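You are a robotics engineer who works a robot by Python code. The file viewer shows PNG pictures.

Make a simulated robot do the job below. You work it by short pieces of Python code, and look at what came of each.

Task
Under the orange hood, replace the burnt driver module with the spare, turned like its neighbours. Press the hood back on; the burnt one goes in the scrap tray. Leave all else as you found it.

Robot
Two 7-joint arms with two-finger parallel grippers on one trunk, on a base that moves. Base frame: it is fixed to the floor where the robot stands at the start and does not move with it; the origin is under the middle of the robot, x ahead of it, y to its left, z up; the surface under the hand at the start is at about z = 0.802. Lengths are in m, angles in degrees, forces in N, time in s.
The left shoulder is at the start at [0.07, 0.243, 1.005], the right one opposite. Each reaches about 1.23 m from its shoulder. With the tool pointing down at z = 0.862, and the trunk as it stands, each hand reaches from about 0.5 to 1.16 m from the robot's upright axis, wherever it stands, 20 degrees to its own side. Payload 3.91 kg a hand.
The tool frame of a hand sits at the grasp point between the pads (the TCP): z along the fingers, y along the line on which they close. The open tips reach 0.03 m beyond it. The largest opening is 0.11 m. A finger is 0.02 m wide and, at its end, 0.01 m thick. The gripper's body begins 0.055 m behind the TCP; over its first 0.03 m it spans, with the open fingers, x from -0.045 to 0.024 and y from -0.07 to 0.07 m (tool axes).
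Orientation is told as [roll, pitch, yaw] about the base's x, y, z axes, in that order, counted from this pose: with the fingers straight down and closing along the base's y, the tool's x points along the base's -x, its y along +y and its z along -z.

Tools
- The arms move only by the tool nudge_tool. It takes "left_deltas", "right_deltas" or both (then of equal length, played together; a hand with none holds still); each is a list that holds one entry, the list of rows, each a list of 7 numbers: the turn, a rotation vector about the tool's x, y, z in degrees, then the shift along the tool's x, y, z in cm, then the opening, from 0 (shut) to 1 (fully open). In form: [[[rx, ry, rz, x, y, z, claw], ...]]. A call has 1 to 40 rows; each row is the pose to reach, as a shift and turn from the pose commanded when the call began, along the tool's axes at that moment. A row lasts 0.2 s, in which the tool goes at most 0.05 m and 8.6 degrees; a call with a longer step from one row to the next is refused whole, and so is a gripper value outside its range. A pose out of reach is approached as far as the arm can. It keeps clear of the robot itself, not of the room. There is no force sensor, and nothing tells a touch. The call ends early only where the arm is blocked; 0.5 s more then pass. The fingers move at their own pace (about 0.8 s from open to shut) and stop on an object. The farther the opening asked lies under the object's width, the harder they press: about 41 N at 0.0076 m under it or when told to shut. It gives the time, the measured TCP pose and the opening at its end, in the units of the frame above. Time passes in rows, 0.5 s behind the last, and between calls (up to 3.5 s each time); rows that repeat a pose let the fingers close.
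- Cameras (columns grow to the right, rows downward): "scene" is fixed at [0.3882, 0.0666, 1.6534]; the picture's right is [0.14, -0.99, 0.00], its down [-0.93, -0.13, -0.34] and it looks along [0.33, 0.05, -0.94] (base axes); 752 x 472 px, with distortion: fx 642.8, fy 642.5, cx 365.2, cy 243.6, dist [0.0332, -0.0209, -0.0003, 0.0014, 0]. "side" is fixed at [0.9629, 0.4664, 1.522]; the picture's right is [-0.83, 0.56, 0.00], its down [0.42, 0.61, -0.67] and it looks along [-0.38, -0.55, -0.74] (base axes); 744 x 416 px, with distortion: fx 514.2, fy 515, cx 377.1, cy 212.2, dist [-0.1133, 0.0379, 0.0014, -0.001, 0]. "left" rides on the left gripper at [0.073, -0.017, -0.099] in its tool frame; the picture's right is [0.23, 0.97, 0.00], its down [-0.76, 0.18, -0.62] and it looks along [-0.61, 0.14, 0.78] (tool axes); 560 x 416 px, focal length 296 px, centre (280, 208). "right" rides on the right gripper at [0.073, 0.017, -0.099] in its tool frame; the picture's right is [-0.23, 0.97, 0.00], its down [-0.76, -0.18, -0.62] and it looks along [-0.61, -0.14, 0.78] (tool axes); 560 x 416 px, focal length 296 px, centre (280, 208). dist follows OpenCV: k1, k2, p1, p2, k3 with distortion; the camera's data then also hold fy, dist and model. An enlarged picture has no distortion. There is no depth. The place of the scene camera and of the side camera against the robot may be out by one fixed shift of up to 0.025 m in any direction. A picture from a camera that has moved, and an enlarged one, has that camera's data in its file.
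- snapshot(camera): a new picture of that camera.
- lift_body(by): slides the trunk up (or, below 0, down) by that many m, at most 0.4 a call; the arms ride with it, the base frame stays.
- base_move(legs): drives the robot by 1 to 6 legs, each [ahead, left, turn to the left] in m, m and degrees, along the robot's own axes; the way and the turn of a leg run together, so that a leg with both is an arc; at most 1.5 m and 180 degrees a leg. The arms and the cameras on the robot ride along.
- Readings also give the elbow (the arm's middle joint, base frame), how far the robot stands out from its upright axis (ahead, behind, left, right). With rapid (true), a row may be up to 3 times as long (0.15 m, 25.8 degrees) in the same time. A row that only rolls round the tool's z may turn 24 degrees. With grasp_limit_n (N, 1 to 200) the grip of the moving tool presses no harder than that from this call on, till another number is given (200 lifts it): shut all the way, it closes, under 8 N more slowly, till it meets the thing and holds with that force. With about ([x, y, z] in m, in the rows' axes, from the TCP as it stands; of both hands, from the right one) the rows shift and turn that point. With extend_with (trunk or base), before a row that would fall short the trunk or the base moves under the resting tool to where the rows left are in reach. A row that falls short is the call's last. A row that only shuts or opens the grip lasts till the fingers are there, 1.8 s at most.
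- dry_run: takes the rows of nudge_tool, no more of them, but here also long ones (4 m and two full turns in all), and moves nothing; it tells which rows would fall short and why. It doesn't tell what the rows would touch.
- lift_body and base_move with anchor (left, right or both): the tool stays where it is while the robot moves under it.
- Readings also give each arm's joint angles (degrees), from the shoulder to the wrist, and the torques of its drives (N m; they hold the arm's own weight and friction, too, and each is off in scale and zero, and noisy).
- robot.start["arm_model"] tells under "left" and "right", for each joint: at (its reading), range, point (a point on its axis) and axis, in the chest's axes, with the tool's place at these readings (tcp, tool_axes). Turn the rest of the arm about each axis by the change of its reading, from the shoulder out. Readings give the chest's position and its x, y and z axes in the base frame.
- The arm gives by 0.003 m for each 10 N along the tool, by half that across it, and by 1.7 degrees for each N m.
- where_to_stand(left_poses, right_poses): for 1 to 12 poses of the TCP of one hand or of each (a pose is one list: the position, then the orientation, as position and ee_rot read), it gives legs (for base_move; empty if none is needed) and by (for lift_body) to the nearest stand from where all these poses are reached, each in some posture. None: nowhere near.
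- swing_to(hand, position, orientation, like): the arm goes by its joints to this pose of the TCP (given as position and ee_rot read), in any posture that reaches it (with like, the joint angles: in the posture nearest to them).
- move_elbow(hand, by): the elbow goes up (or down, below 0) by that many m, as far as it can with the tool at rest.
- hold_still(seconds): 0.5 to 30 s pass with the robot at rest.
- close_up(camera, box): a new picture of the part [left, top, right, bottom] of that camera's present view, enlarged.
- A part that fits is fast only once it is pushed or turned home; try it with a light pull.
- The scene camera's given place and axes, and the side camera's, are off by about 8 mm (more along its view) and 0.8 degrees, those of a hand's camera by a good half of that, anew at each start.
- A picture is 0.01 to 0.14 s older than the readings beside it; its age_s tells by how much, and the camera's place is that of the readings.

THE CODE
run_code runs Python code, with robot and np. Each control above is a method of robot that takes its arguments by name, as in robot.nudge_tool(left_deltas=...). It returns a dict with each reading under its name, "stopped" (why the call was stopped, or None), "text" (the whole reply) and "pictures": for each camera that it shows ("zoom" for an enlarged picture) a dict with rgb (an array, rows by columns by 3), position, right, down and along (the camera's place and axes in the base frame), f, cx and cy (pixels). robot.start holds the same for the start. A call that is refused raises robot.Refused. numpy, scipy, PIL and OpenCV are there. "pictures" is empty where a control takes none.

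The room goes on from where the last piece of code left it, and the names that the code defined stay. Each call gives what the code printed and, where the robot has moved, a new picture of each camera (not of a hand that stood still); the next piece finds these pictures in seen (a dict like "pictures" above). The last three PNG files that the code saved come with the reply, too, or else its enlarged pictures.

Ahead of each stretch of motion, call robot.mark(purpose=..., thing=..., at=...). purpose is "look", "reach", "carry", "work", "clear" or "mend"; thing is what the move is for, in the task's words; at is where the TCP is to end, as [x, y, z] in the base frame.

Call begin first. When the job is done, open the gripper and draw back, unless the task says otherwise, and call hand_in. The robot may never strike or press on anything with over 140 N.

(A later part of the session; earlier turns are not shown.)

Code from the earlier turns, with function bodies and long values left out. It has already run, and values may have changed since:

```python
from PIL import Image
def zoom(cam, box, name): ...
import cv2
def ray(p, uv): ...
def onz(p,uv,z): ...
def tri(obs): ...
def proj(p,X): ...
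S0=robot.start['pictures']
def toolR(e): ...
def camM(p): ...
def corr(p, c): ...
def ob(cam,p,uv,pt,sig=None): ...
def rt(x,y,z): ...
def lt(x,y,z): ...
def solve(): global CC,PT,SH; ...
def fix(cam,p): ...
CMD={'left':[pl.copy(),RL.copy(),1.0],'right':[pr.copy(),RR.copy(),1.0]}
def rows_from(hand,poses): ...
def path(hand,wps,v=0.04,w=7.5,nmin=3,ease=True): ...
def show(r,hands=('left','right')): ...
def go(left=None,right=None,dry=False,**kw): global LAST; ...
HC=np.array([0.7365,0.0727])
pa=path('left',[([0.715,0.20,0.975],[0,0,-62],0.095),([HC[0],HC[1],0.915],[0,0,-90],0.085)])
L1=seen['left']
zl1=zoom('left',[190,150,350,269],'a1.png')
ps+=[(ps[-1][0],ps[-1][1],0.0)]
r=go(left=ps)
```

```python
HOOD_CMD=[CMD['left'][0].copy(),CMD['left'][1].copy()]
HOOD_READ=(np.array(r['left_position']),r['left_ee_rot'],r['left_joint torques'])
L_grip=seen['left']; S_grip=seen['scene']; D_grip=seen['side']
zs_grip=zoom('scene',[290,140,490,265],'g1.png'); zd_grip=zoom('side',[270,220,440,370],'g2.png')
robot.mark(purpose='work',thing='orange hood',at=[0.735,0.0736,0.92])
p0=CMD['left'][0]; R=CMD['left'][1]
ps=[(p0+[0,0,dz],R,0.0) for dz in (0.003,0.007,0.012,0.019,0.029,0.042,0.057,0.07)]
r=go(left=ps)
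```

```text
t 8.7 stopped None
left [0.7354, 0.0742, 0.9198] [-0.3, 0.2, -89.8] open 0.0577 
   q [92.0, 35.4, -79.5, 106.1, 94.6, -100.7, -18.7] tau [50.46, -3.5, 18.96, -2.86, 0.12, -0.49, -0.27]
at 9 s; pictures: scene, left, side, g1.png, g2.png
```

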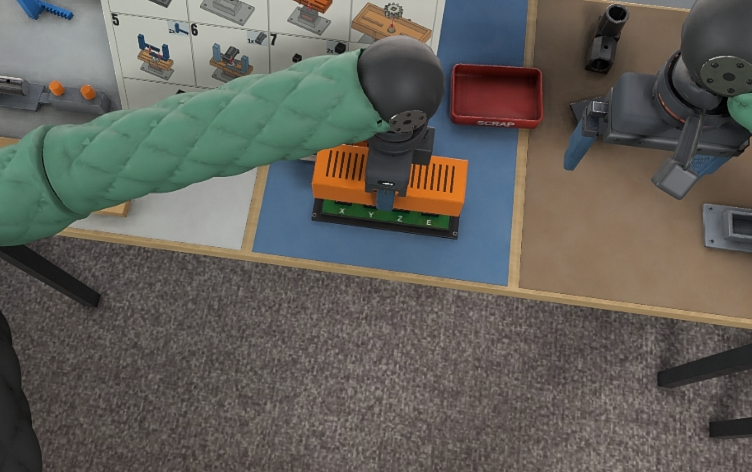

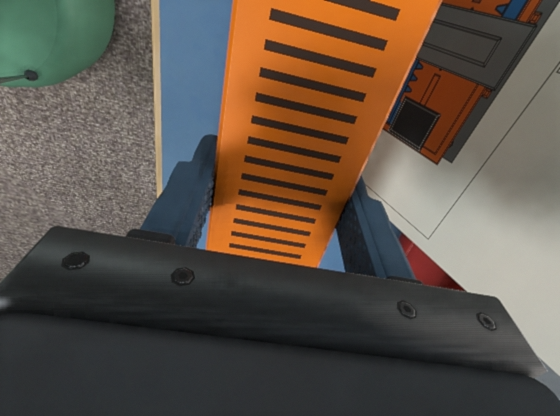

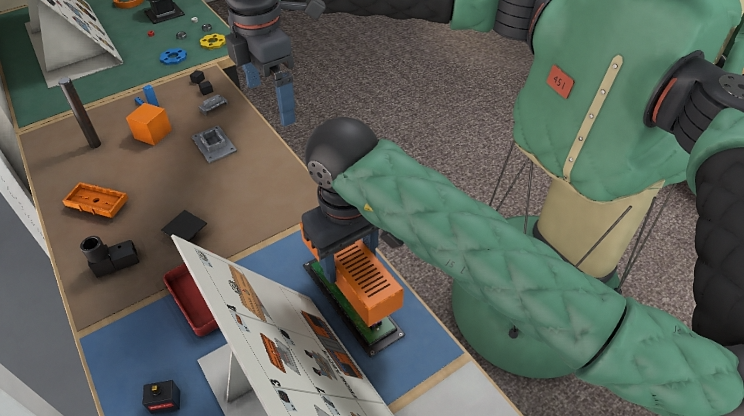

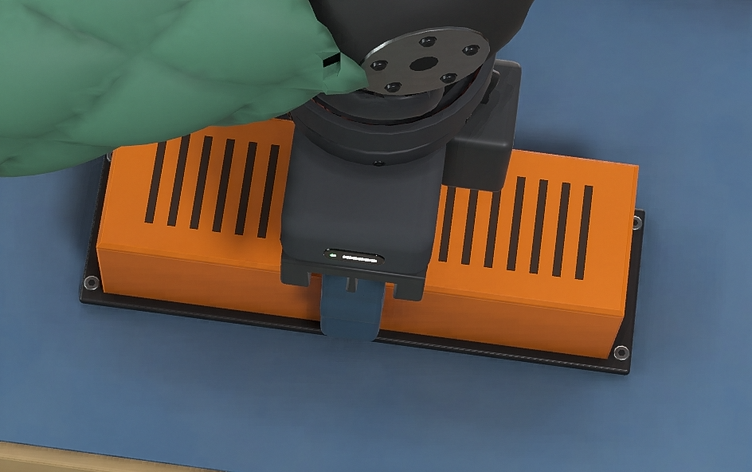

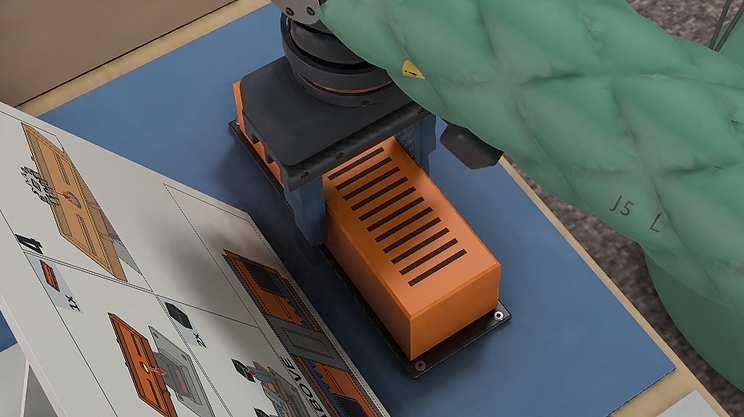

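```python
robot.mark(purpose='carry',thing='orange hood',at=[0.70,0.36,0.95])
ps=path('left',[([0.722,0.19,0.945],None,None),([0.70,0.36,0.95],None,None)])
r=go(left=ps)
zs2=zoom('scene',[300,150,475,260],'a1.png'); zd2=zoom('side',[290,240,420,365],'a2.png'); zr2=zoom('right',[390,0,560,126],'a3.png')
```

```text
t 11.9 stopped None
left [0.6991, 0.3589, 0.953] [-0.3, 0.1, -89.8] open 0.0577 
   q [93.1, 62.3, -76.7, 111.4, 97.1, -104.3, -39.9] tau [39.36, -3.44, 18.77, -4.67, 0.09, -0.44, -0.33]
at 12 s; pictures: scene, left, side, a1.png, a2.png, a3.png
```

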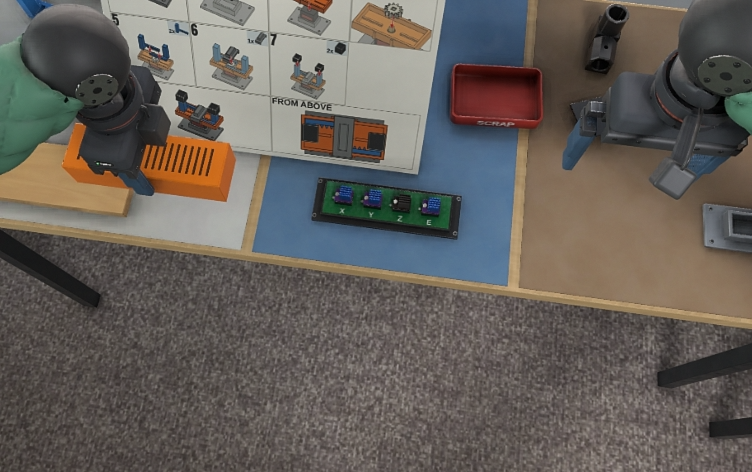

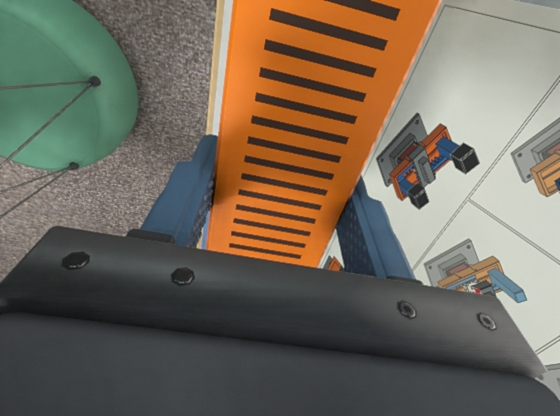

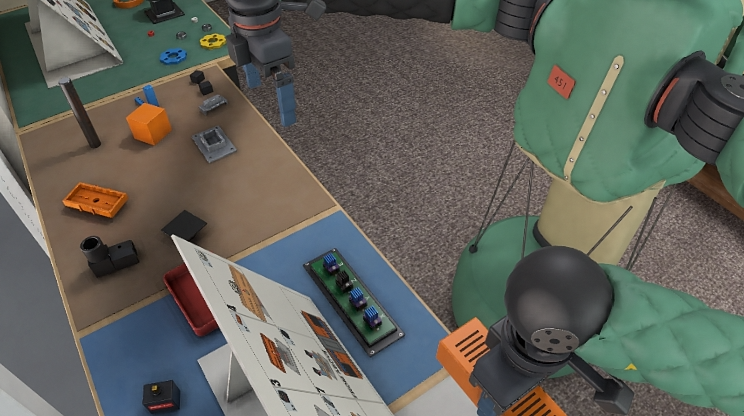

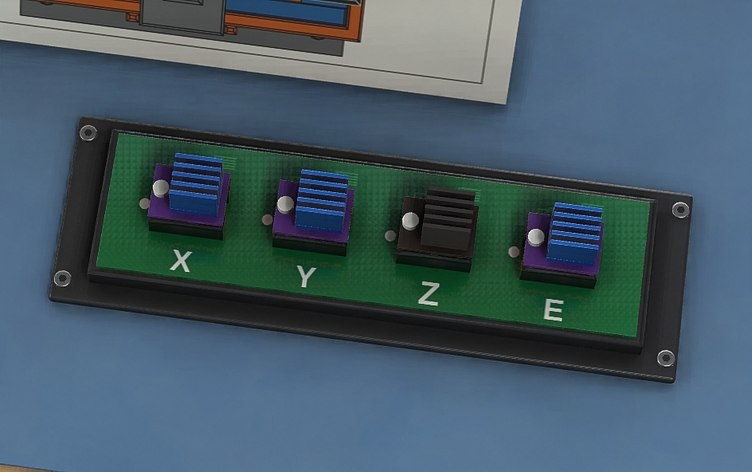

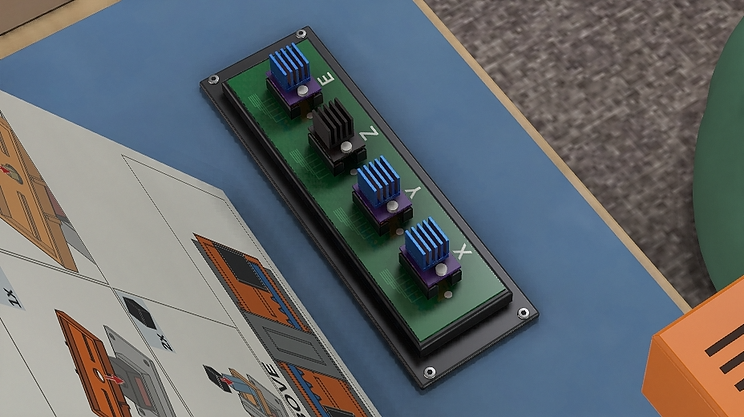

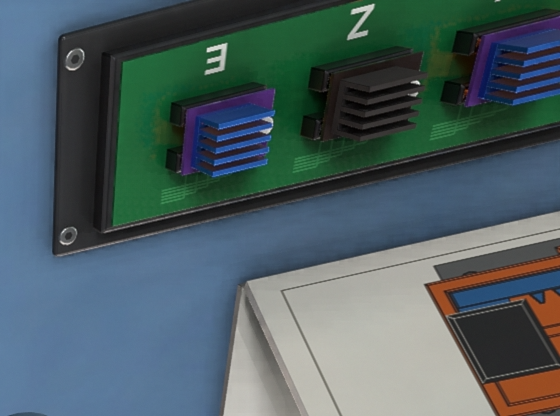

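```python
z=zoom('right',[470,175,560,242],'a1.png'); zq=z
z=zoom('side',[180,330,330,414],'a2.png')
z=zoom('scene',[0,0,160,130],'a3.png')
```

```text
at 12 s; pictures: a1.png, a2.png, a3.png
```

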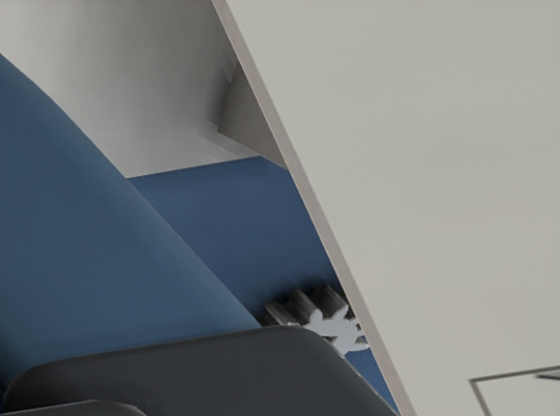

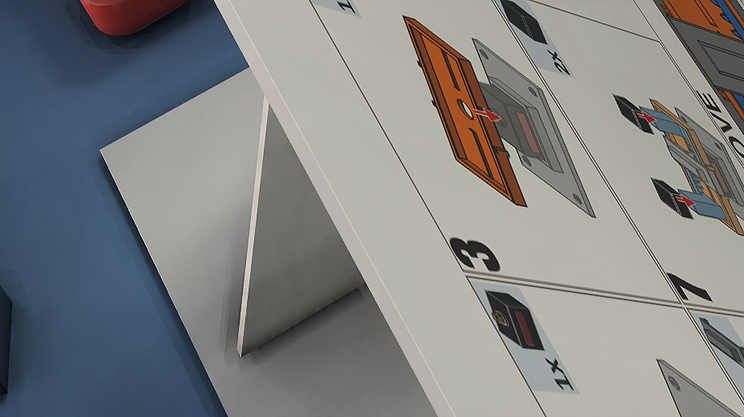

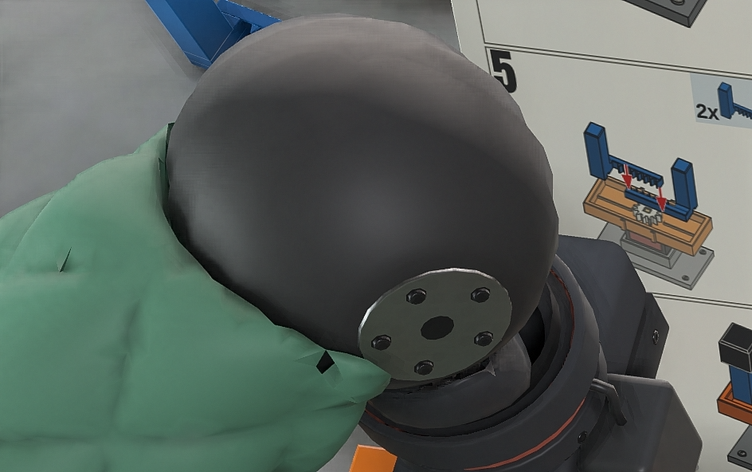

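```python
z=zoom('side',[0,0,240,134],'a1.png')
z=zoom('right',[0,80,260,290],'a2.png')
z=zoom('scene',[560,130,752,330],'a3.png')
```

```text
at 12 s; pictures: a1.png, a2.png, a3.png
```

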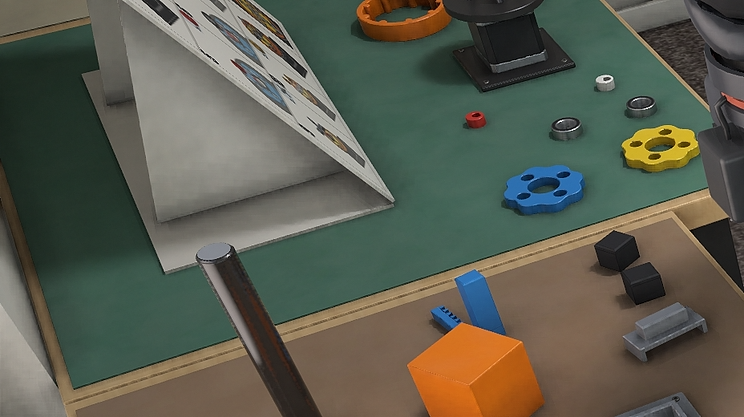

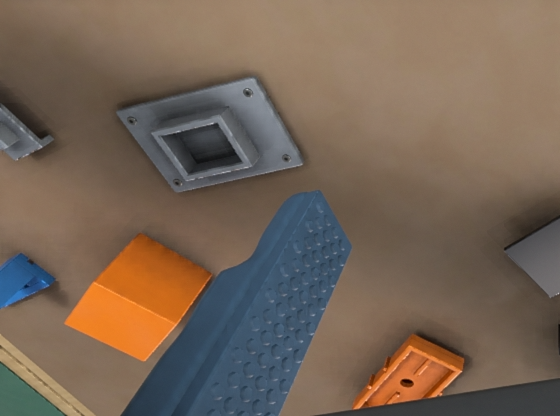

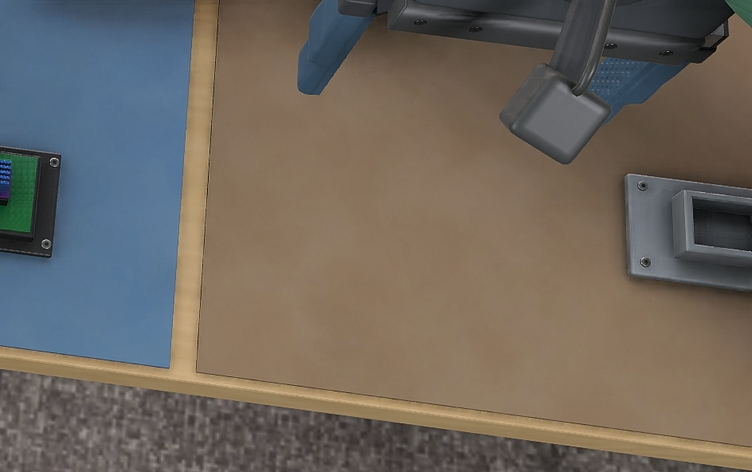

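```python
z=zoom('side',[400,300,600,416],'b1.png')
Image.fromarray(S0['left']['rgb'][130:416,280:560]).resize((1120,1144),Image.BICUBIC).save('b2.png')
Image.fromarray(S_grip['rgb'][0:260,0:200]).resize((800,1040),Image.BICUBIC).save('b3.png')
```

```text
at 12 s; pictures: b1.png, b2.png, b3.png
```

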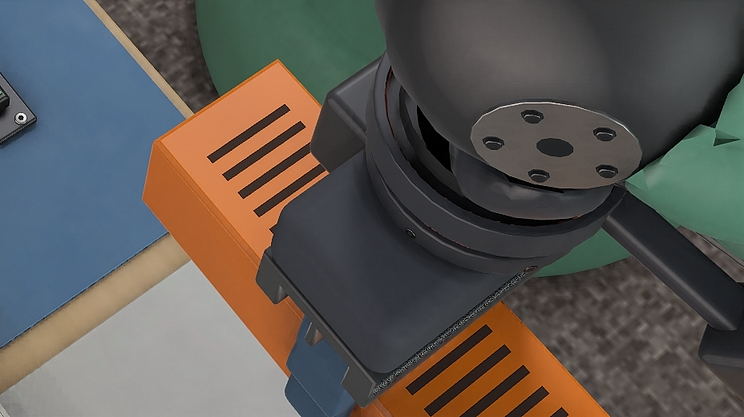

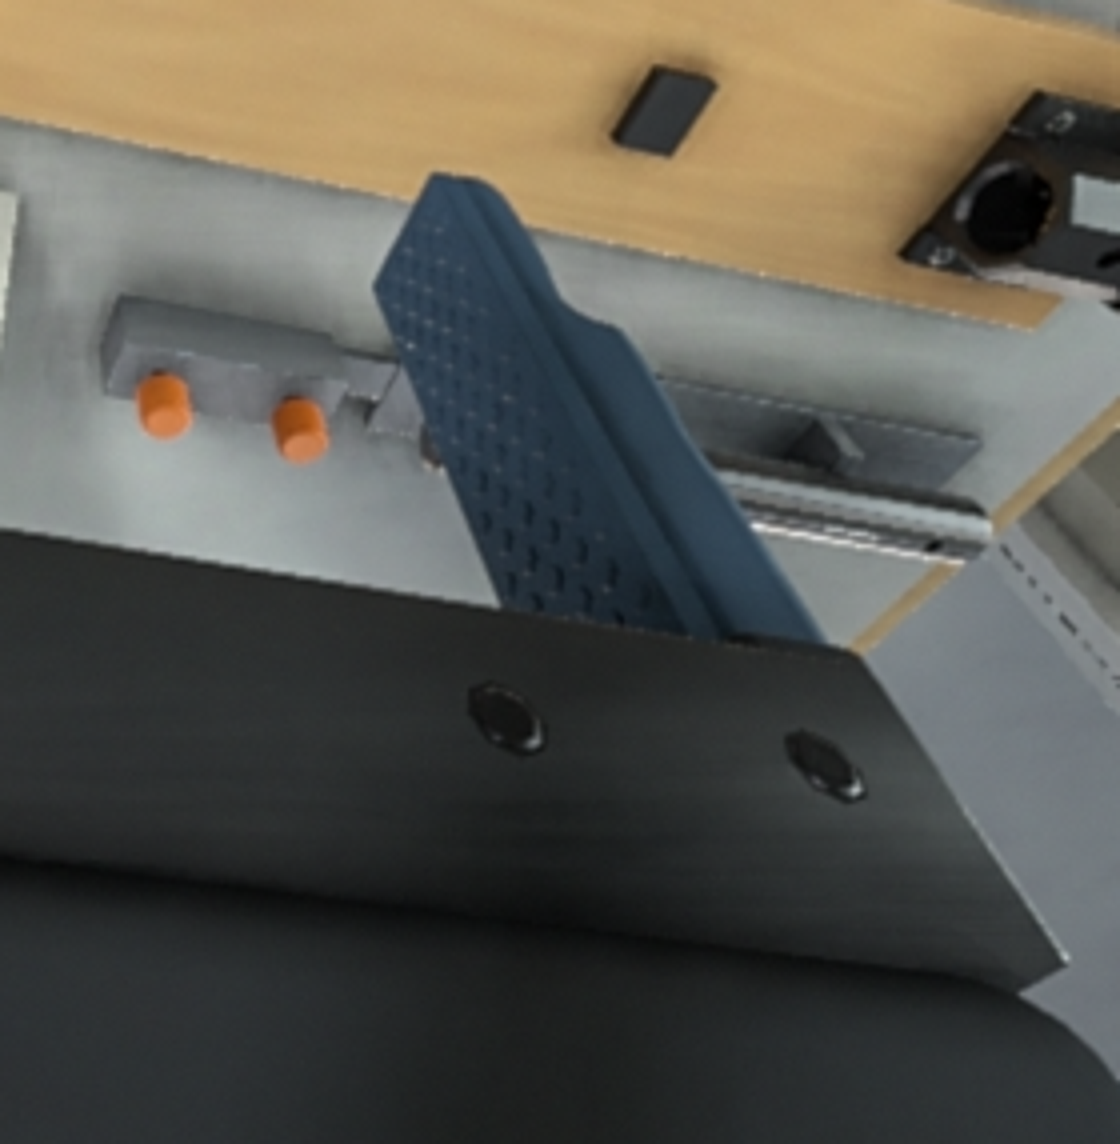

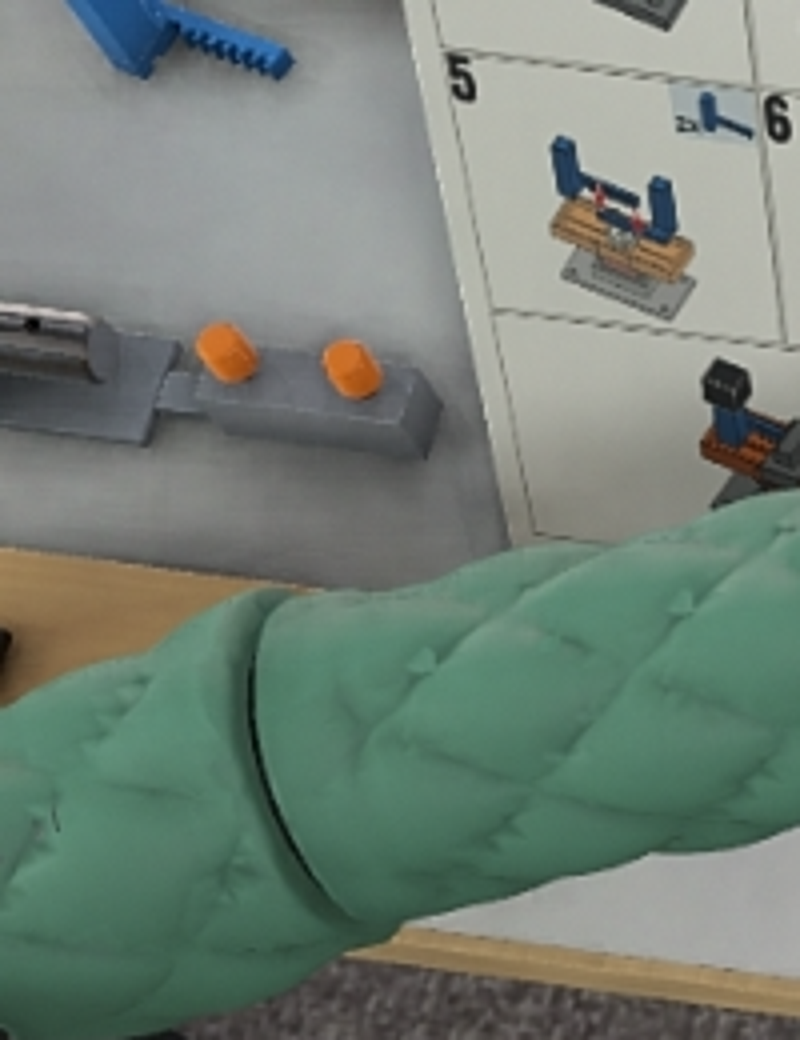

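```python
def projN(p,X):
    d=X-p['position']
    x,y,z=d@p['right'],d@p['down'],d@p['along']
    ok=z>0.01
    x=x/z;y=y/z
    if 'dist' in p:
        k1,k2,p1,p2,k3=p['dist']; r2=x*x+y*y
        ok&=r2<1.2
        s=1+k1*r2+k2*r2**2+k3*r2**3
        x,y=x*s+2*p1*x*y+p2*(r2+2*x*x), y*s+p1*(r2+2*y*y)+2*p2*x*y
    u=p['cx']+p['f']*x; v=p['cy']+p.get('fy',p['f'])*y
    u[~ok]=-100
    return u,v
def ortho(p,xr,yr,z,res):
    xs=np.arange(xr[1],xr[0],-res); ys=np.arange(yr[1],yr[0],-res)
    X=np.stack(np.broadcast_arrays(xs[:,None],ys[None,:],z),-1)
    u,v=projN(p,X)
    return cv2.remap(p['rgb'],u.astype('f4'),v.astype('f4'),cv2.INTER_CUBIC)
ims=[ortho(fix(c,p),(0.6,1.25),(-1.0,1.1),0.803,0.0017) for c,p in [('scene',S_grip),('side',seen['side']),('left',S0['left']),('right',S0['right'])]]
Image.fromarray(np.vstack(ims)).save('a1.png')
```

```text
at 12 s; pictures: a1.png
```

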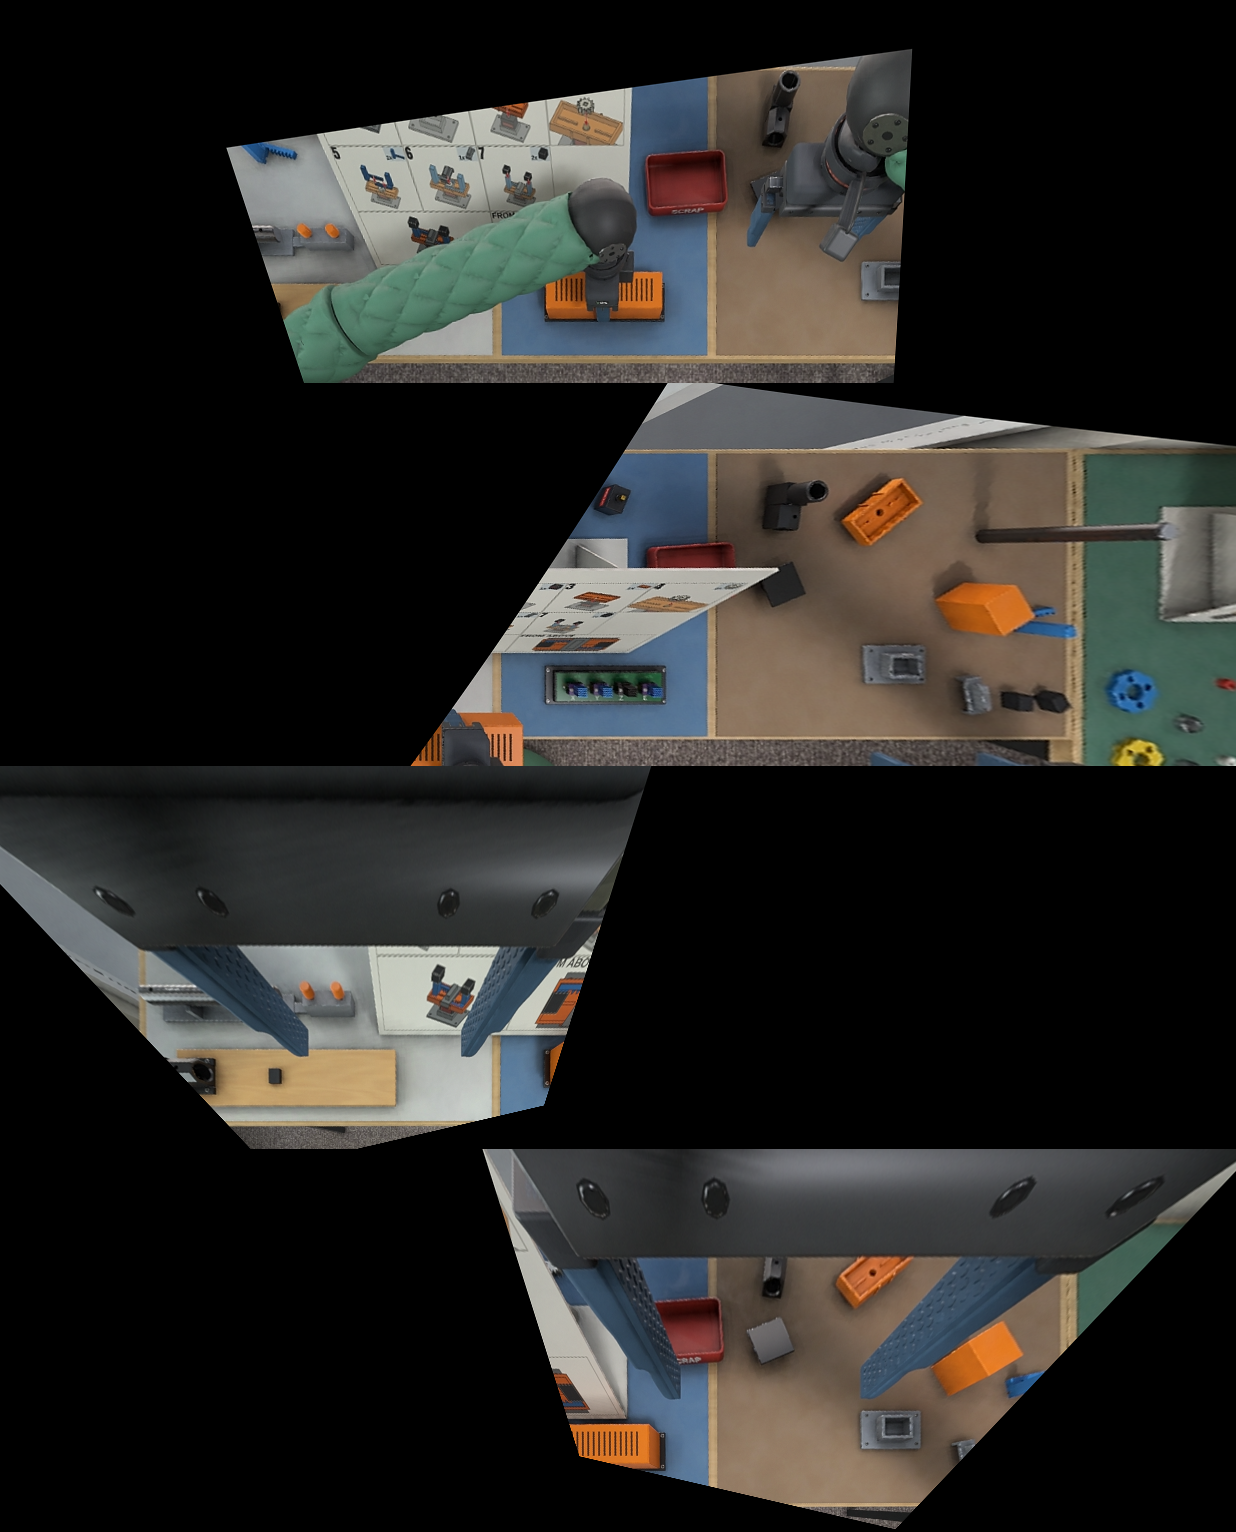

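```python
zs3=zoom('scene',[355,172,455,235],'a1.png'); zd3=zoom('side',[305,245,395,310],'a2.png'); zr3=zoom('right',[430,0,530,74],'a3.png')
print(zs3['f'],zd3['f'],zr3['f'],zd3['rgb'].shape)
```

```text
4814.3 3276.6 1655.9 (417, 744, 3)
at 12 s; pictures: a1.png, a2.png, a3.png
```

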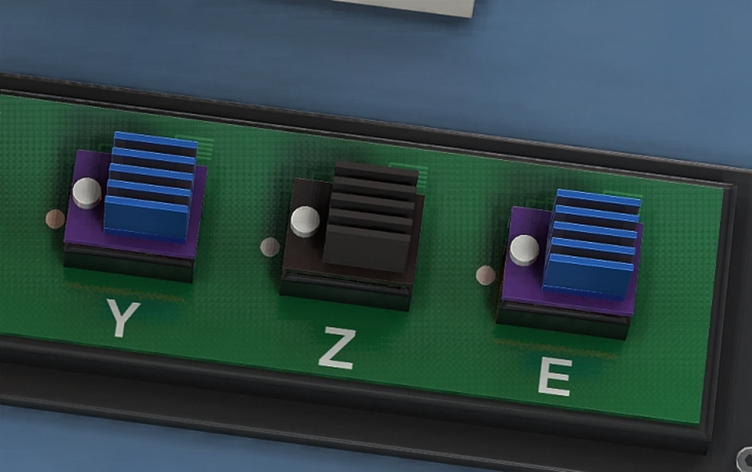

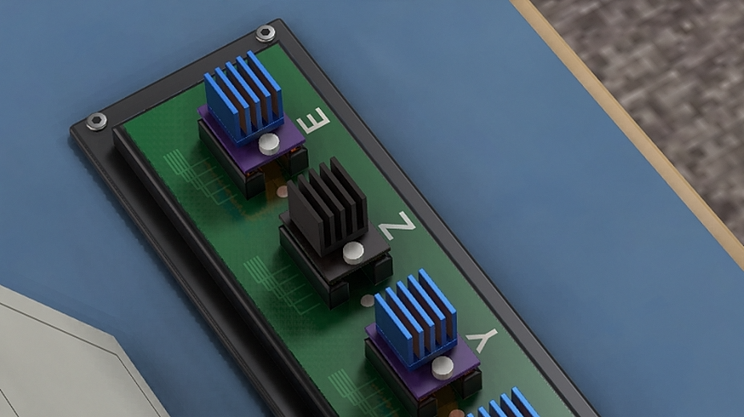

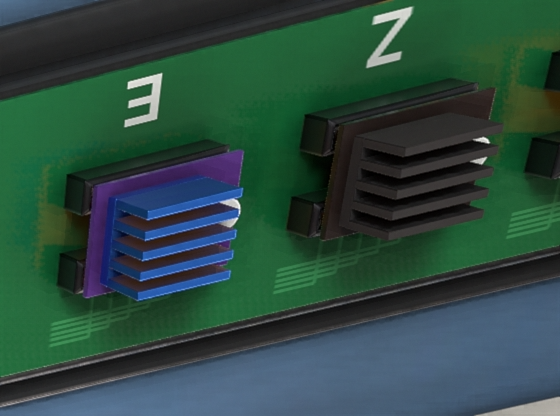

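```python
for n,a,b,c in [('E_FL',(557,189),(237,114),(230,278)),('E_FR',(640,198),(204,72),(137,300)),('E_NR',(633,270),(251,50),(147,211)),('E_NL',(548,261),(282,90),(243,187)),
 ('Z_FL',(336,161),(322,221),(483,218)),('Z_FR',(417,170),(287,179),(390,239)),('Z_NR',(409,241),(335,156),(405,148)),('Z_NL',(327,232),(367,197),(501,125)),
 ('Ep_FL',(512,207),(247,172),None),('Ep_NL',(501,298),(305,140),(244,149)),('Ep_NR',(635,314),None,(94,184)),('Ep_FR',(643,223),(197,109),(83,297)),
 ('Zp_FL',(295,179),(331,283),None),('Zp_NL',(283,270),(391,249),(495,87)),('Zp_NR',(415,286),None,(338,126)),('Zp_FR',(425,194),(280,217),(322,240)),
 ('Epot',(524,248),(269,142),None),('Zpot',(305,219),(353,250),None),('Zdot',(269,247),(367,300),None),('Edot',(485,275),(283,191),None)]:
    if a: ob('scene',zs3,a,n,2)
    if b: ob('side',zd3,b,n,2)
    if c: ob('right',zr3,c,n,2)
ob('side',zd3,(265,32),'sNR',2); ob('side',zd3,(96,120),'sFR',2)
solve()
for n,v in PT.items(): print(n,v)
```

```text
scene [ 2.1759 -1.1815  1.8183] [-0.6418  0.4189 -0.0338]
side [1.8999 1.4694 2.5422] [ 0.1419  0.5682 -0.172 ]
left [ 0.9598 -0.2708 -2.2106] [ 0.5212 -0.4683 -0.078 ]
right [ 4.1688 -1.2673 -0.6008] [ 0.3715  0.2867 -0.3294]
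shift [ 0.0018 -0.003  -0.0129] rms 0.4103565460092973
E_FL [0.7416 0.0173 0.8429]
E_FR [0.7416 0.0022 0.8434]
E_NL [0.7278 0.0174 0.8425]
E_NR [0.7279 0.0022 0.8428]
Edot [0.7348 0.0269 0.8152]
Ep_FL [0.7435 0.0242 0.8275]
Ep_FR [0.7438 0.0001 0.8274]
Ep_NL [0.7257 0.0243 0.8276]
Ep_NR [ 0.7255 -0.0002  0.828 ]
Epot [0.7348 0.0212 0.83  ]
Z_FL [0.7413 0.0571 0.8431]
Z_FR [0.7414 0.0424 0.8436]
Z_NL [0.7278 0.057  0.8423]
Z_NR [0.7278 0.0423 0.8427]
Zdot [0.7348 0.0671 0.8153]
Zp_FL [0.7436 0.0642 0.8271]
Zp_FR [0.7437 0.0404 0.8274]
Zp_NL [0.7256 0.0642 0.8272]
Zp_NR [0.7259 0.0399 0.8269]
Zpot [0.7348 0.0612 0.8303]
bBL [0.7882 0.4544 0.8105]
bBR [0.7903 0.035  0.8065]
hFL [0.7629 0.1651 0.8519]
hFR [ 0.7631 -0.0211  0.8497]
hNL [0.7062 0.1655 0.8494]
hNR [ 0.7054 -0.0215  0.8494]
mL [0.6457 0.2483 0.8021]
mR [ 0.6457 -0.1032  0.8003]
sFL [0.7609 0.1714 0.8062]
sFR [ 0.7606 -0.0265  0.8059]
sNL [0.7093 0.171  0.8052]
sNR [ 0.7084 -0.0265  0.8056]
wNR [0.6711 0.4289 0.8056]
at 12 s; pictures: none, as the robot has not moved
```

```python
ZC=np.array([0.7346,0.0497])
pa=path('right',[([0.730,-0.01,0.965],[0,0,-68],0.05),([ZC[0],ZC[1],0.895],[0,0,-90],0.036)])
d=go(right=pa,dry=True)
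if 'every row is in reach' in d['text']:
    robot.mark(purpose='reach',thing='burnt driver module',at=[ZC[0],ZC[1],0.86])
    r=go(right=pa)
    zr4=zoom('right',[200,40,380,174],'a1.png')
```

```text
15 rows; every row is in reach
t 16.6 stopped None
right [0.7318, 0.049, 0.8967] [0.1, 0.0, -90.0] open 0.0361 
   q [101.9, 24.2, -94.5, 101.1, -79.9, 88.1, -13.7] tau [44.58, 1.71, 20.91, -3.61, 0.63, 0.11, -0.02]
at 17 s; pictures: scene, right, side, a1.png
```

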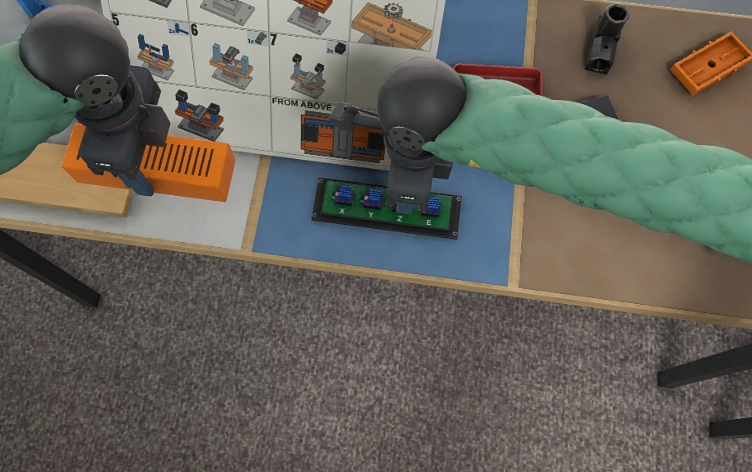

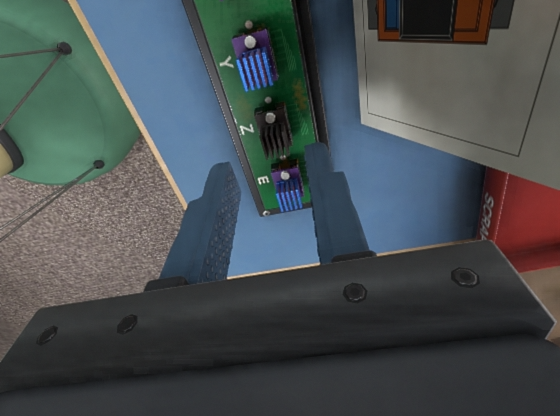

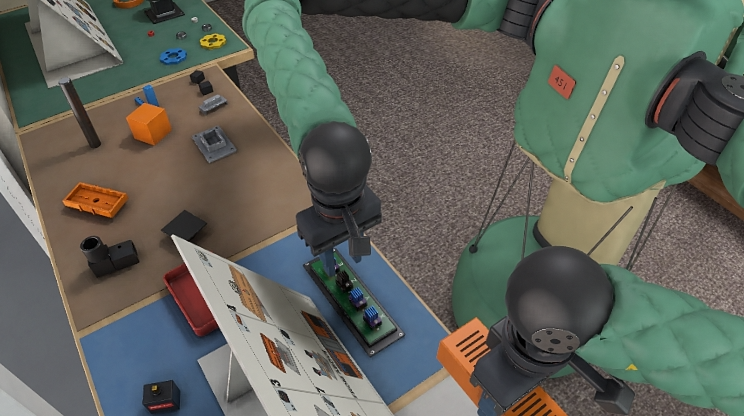

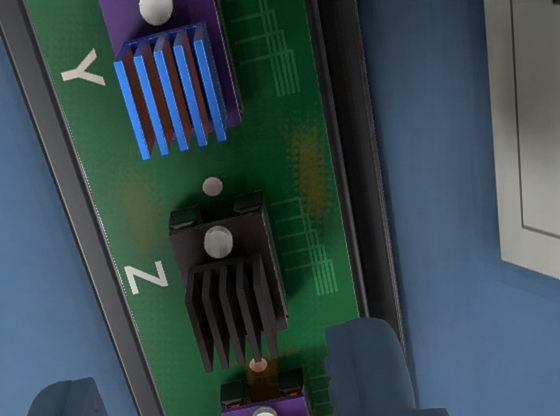

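```python
zr5=zoom('right',[225,90,325,164],'a1.png')
zr5b=zoom('right',[235,150,335,224],'a2.png')
for n in ('Zpot','Zdot','Z_NL','Z_FL','Z_NR','Z_FR','Zp_NL','Zp_FL','Zp_FR'): print(n,proj(fix('right',zr5),PT[n]))
for n in ('Epot','Edot','E_NL','E_FL','E_NR','E_FR','Ep_NL','Ep_FL','sNR'): print(n,proj(fix('right',zr5b),PT[n]))
```

```text
Zpot [249.8001 150.4311]
Zdot [239.7476  45.831 ]
Z_NL [188.1707 252.1925]
Z_FL [321.9436 226.0511]
Z_NR [225.4859 383.8499]
Z_FR [353.327 361.314]
Zp_NL [156.7978 130.8585]
Zp_FL [327.8     92.4661]
Zp_FR [374.2499 303.4408]
Epot [276.3112 140.3608]
Edot [264.6078  36.4456]
E_NL [224.5552 239.043 ]
E_FL [344.6944 219.0709]
E_NR [255.0719 343.1248]
E_FR [369.7349 326.0769]
Ep_NL [194.7422 122.0231]
Ep_FL [344.0294  93.0795]
sNR [167.6319 355.6603]
at 17 s; pictures: a1.png, a2.png
```

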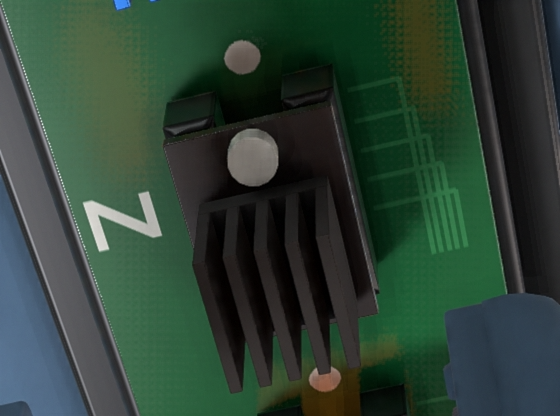

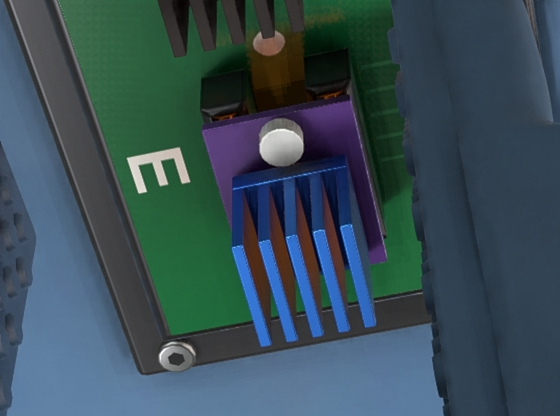

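```python
for n,uv in [('Zpot',(253,163)),('Zdot',(242,57)),('Z_NL',(192,263)),('Z_FL',(329,235)),('Z_NR',(231,394)),('Z_FR',(361,368)),('Zp_NL',(164,143)),('Zp_FL',(334,104)),('Zp_FR',(378,313))]: ob('right',zr5,uv,n,2.5)
for n,uv in [('Epot',(281,149)),('Edot',(269,43)),('E_NL',(232,248)),('E_FL',(352,225)),('E_NR',(261,347)),('E_FR',(376,326)),('Ep_NL',(203,130)),('Ep_FL',(352,100)),('sNR',(176,357))]: ob('right',zr5b,uv,n,2.5)
solve()
for n,v in PT.items():
    if n[0] in 'ZE': print(n,v)
print(np.mean([PT[n] for n in ('Z_NL','Z_FL','Z_NR','Z_FR')],0))
```

```text
scene [ 1.4239 -1.3848  2.2881] [-0.5929  0.5022 -0.0166]
side [1.6614 0.7932 3.8565] [ 0.0864  0.5095 -0.1734]
left [ 1.4698 -0.2951 -2.5543] [ 0.4574 -0.6042 -0.1255]
right [ 4.4486 -1.6533 -1.0841] [ 0.2869  0.0972 -0.2741]
shift [ 0.0011 -0.0034 -0.013 ] rms 0.4550830128116878
E_FL [0.7418 0.0166 0.843 ]
E_FR [0.742  0.0016 0.843 ]
E_NL [0.728  0.0166 0.8428]
E_NR [0.7281 0.0015 0.8428]
Edot [0.7349 0.0262 0.8154]
Ep_FL [0.7439 0.0234 0.8275]
Ep_FR [ 0.7439 -0.0006  0.8276]
Ep_NL [0.726  0.0235 0.8278]
Ep_NR [ 0.7256 -0.0009  0.8282]
Epot [0.7349 0.0204 0.8304]
Z_FL [0.7416 0.0564 0.8431]
Z_FR [0.7417 0.0417 0.8435]
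Z_NL [0.7279 0.0562 0.8425]
Z_NR [0.728  0.0415 0.8429]
Zdot [0.7347 0.0664 0.8158]
Zp_FL [0.7438 0.0633 0.8274]
Zp_FR [0.7438 0.0396 0.8276]
Zp_NL [0.7258 0.0634 0.8275]
Zp_NR [0.7261 0.0392 0.8269]
Zpot [0.7348 0.0605 0.8308]
[0.7348 0.049  0.843 ]
at 17 s; pictures: none, as the robot has not moved
```

```python
p0=CMD['right'][0]
ps=path('right',[(p0+[0.0022,0,-0.016],None,0.033),(p0+[0.0026,0,-0.0367],None,0.028)],v=0.015)
r=go(right=ps)
zr6=zoom('right',[205,90,345,194],'a1.png')
```

```text
t 18.1 stopped None
right [0.7366, 0.0478, 0.8597] [-0.2, 0.2, -90.0] open 0.028 
   q [99.9, 24.3, -96.3, 101.2, -81.8, 85.7, -13.8] tau [44.72, 2.25, 19.62, -2.0, 0.41, -0.27, -0.08]
at 18 s; pictures: scene, right, side, a1.png
```

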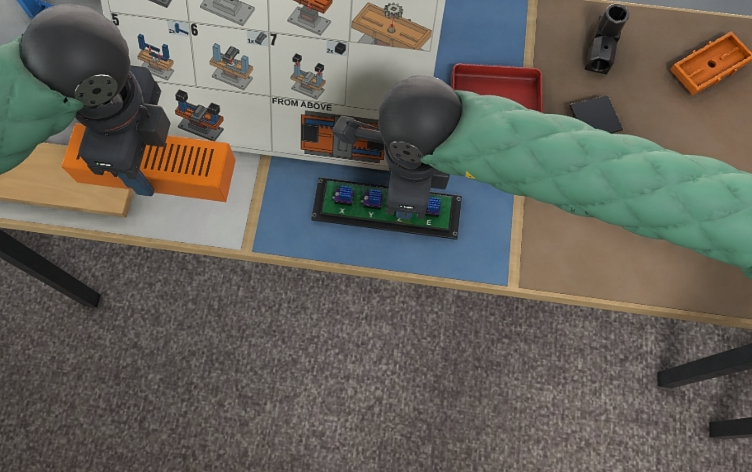

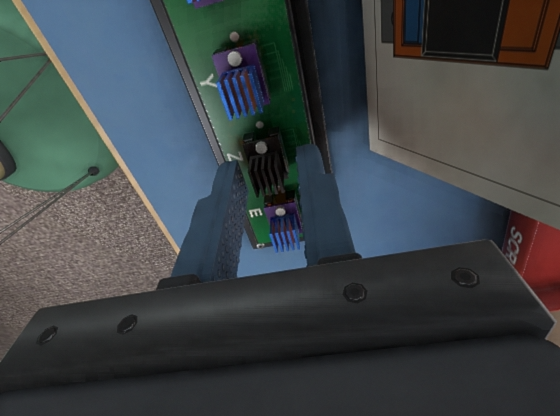

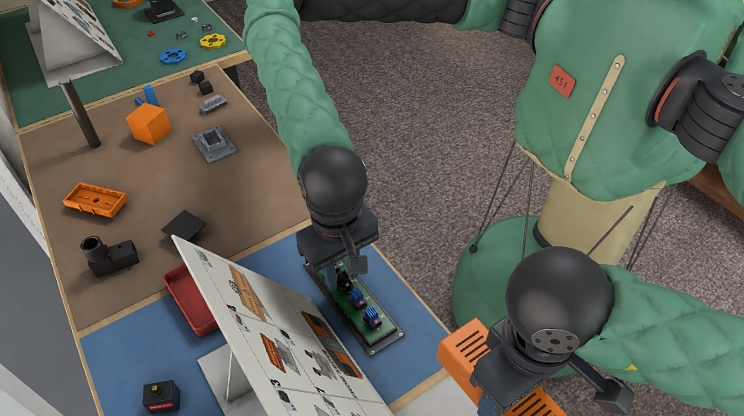

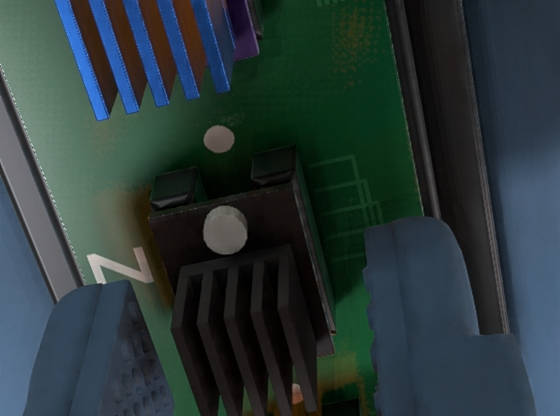

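```python
for n in ('Zpot','Zdot','Z_NL','Z_FL','Zp_NL','Zp_FL','Zp_FR'): print(n,proj(fix('right',zr6),PT[n]))
p0,R,_=CMD['right']
p1=p0+[-0.0015,0.0008,0]
r=go(right=[(p1,R,0.19),(p1,R,0.0)])
zr7=zoom('right',[205,90,345,194],'a1.png')
Z_READ=(np.array(r['right_position']),r['right_ee_rot'],r['right_joint torques']); Z_CMD=p1.copy()
```

```text
Zpot [219.0907 234.9973]
Zdot [213.2362 137.85  ]
Z_NL [164.1731 327.6275]
Z_FL [281.3073 306.4797]
Zp_NL [142.1755 215.6651]
Zp_FL [288.4967 184.4894]
Zp_FR [330.0923 353.0827]
t 18.7 stopped None
right [0.7358, 0.0481, 0.8592] [-0.3, 0.1, -90.0] open 0.0129 
   q [100.0, 24.2, -96.3, 101.3, -81.7, 85.8, -13.7] tau [45.65, 1.71, 20.03, -3.71, 0.74, -0.27, -0.06]
at 19 s; pictures: scene, right, side, a1.png
```

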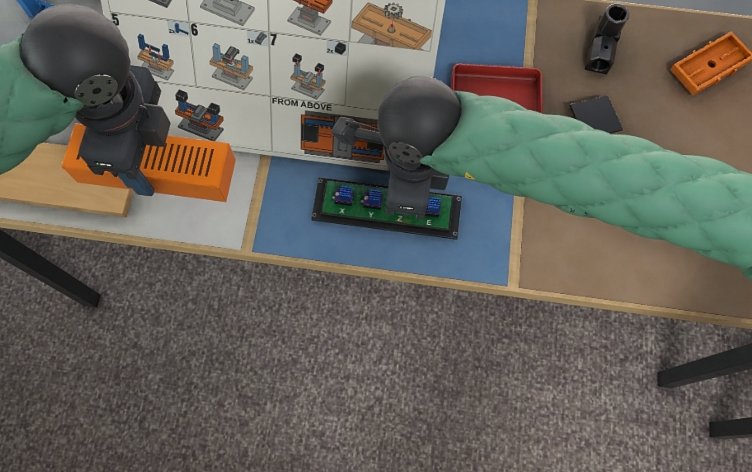

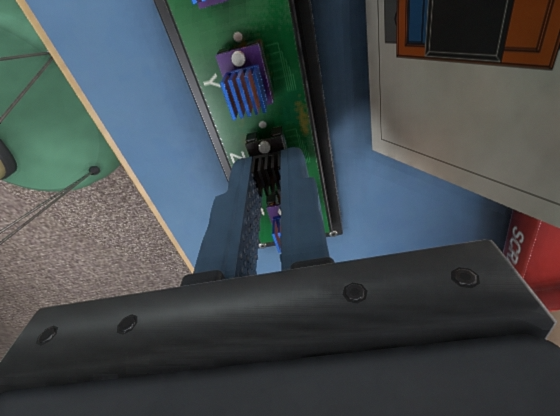

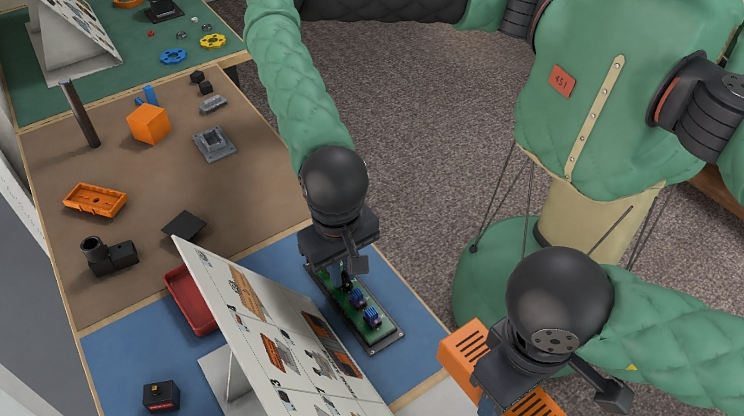

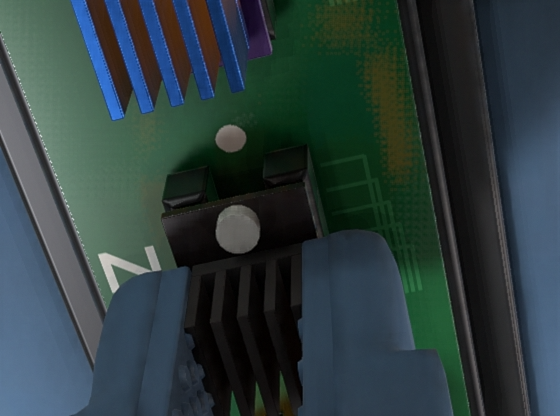

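```python
R_seat=seen['right']
zr7b=zoom('right',[220,105,314,175],'ref_seat.png')
zd7=zoom('side',[305,245,395,310],'ref_side.png')
robot.mark(purpose='work',thing='burnt driver module',at=[0.7358,0.048,0.895])
p0,R,_=CMD['right']
ps=[(p0+[0,0,dz],R,0.0) for dz in (0.002,0.005,0.009,0.014,0.021,0.03,0.036)]
r=go(right=ps)
zr8=zoom('right',[220,105,314,175],'a1.png')
```

```text
t 20.5 stopped None
right [0.7349, 0.0485, 0.8959] [-0.3, 0.2, -90.0] open 0.0129 
   q [101.8, 24.2, -94.6, 100.9, -79.6, 87.9, -13.9] tau [45.82, 2.63, 19.45, -3.53, 0.57, -0.15, -0.3]
at 21 s; pictures: scene, right, side, ref_seat.png, ref_side.png, a1.png
```

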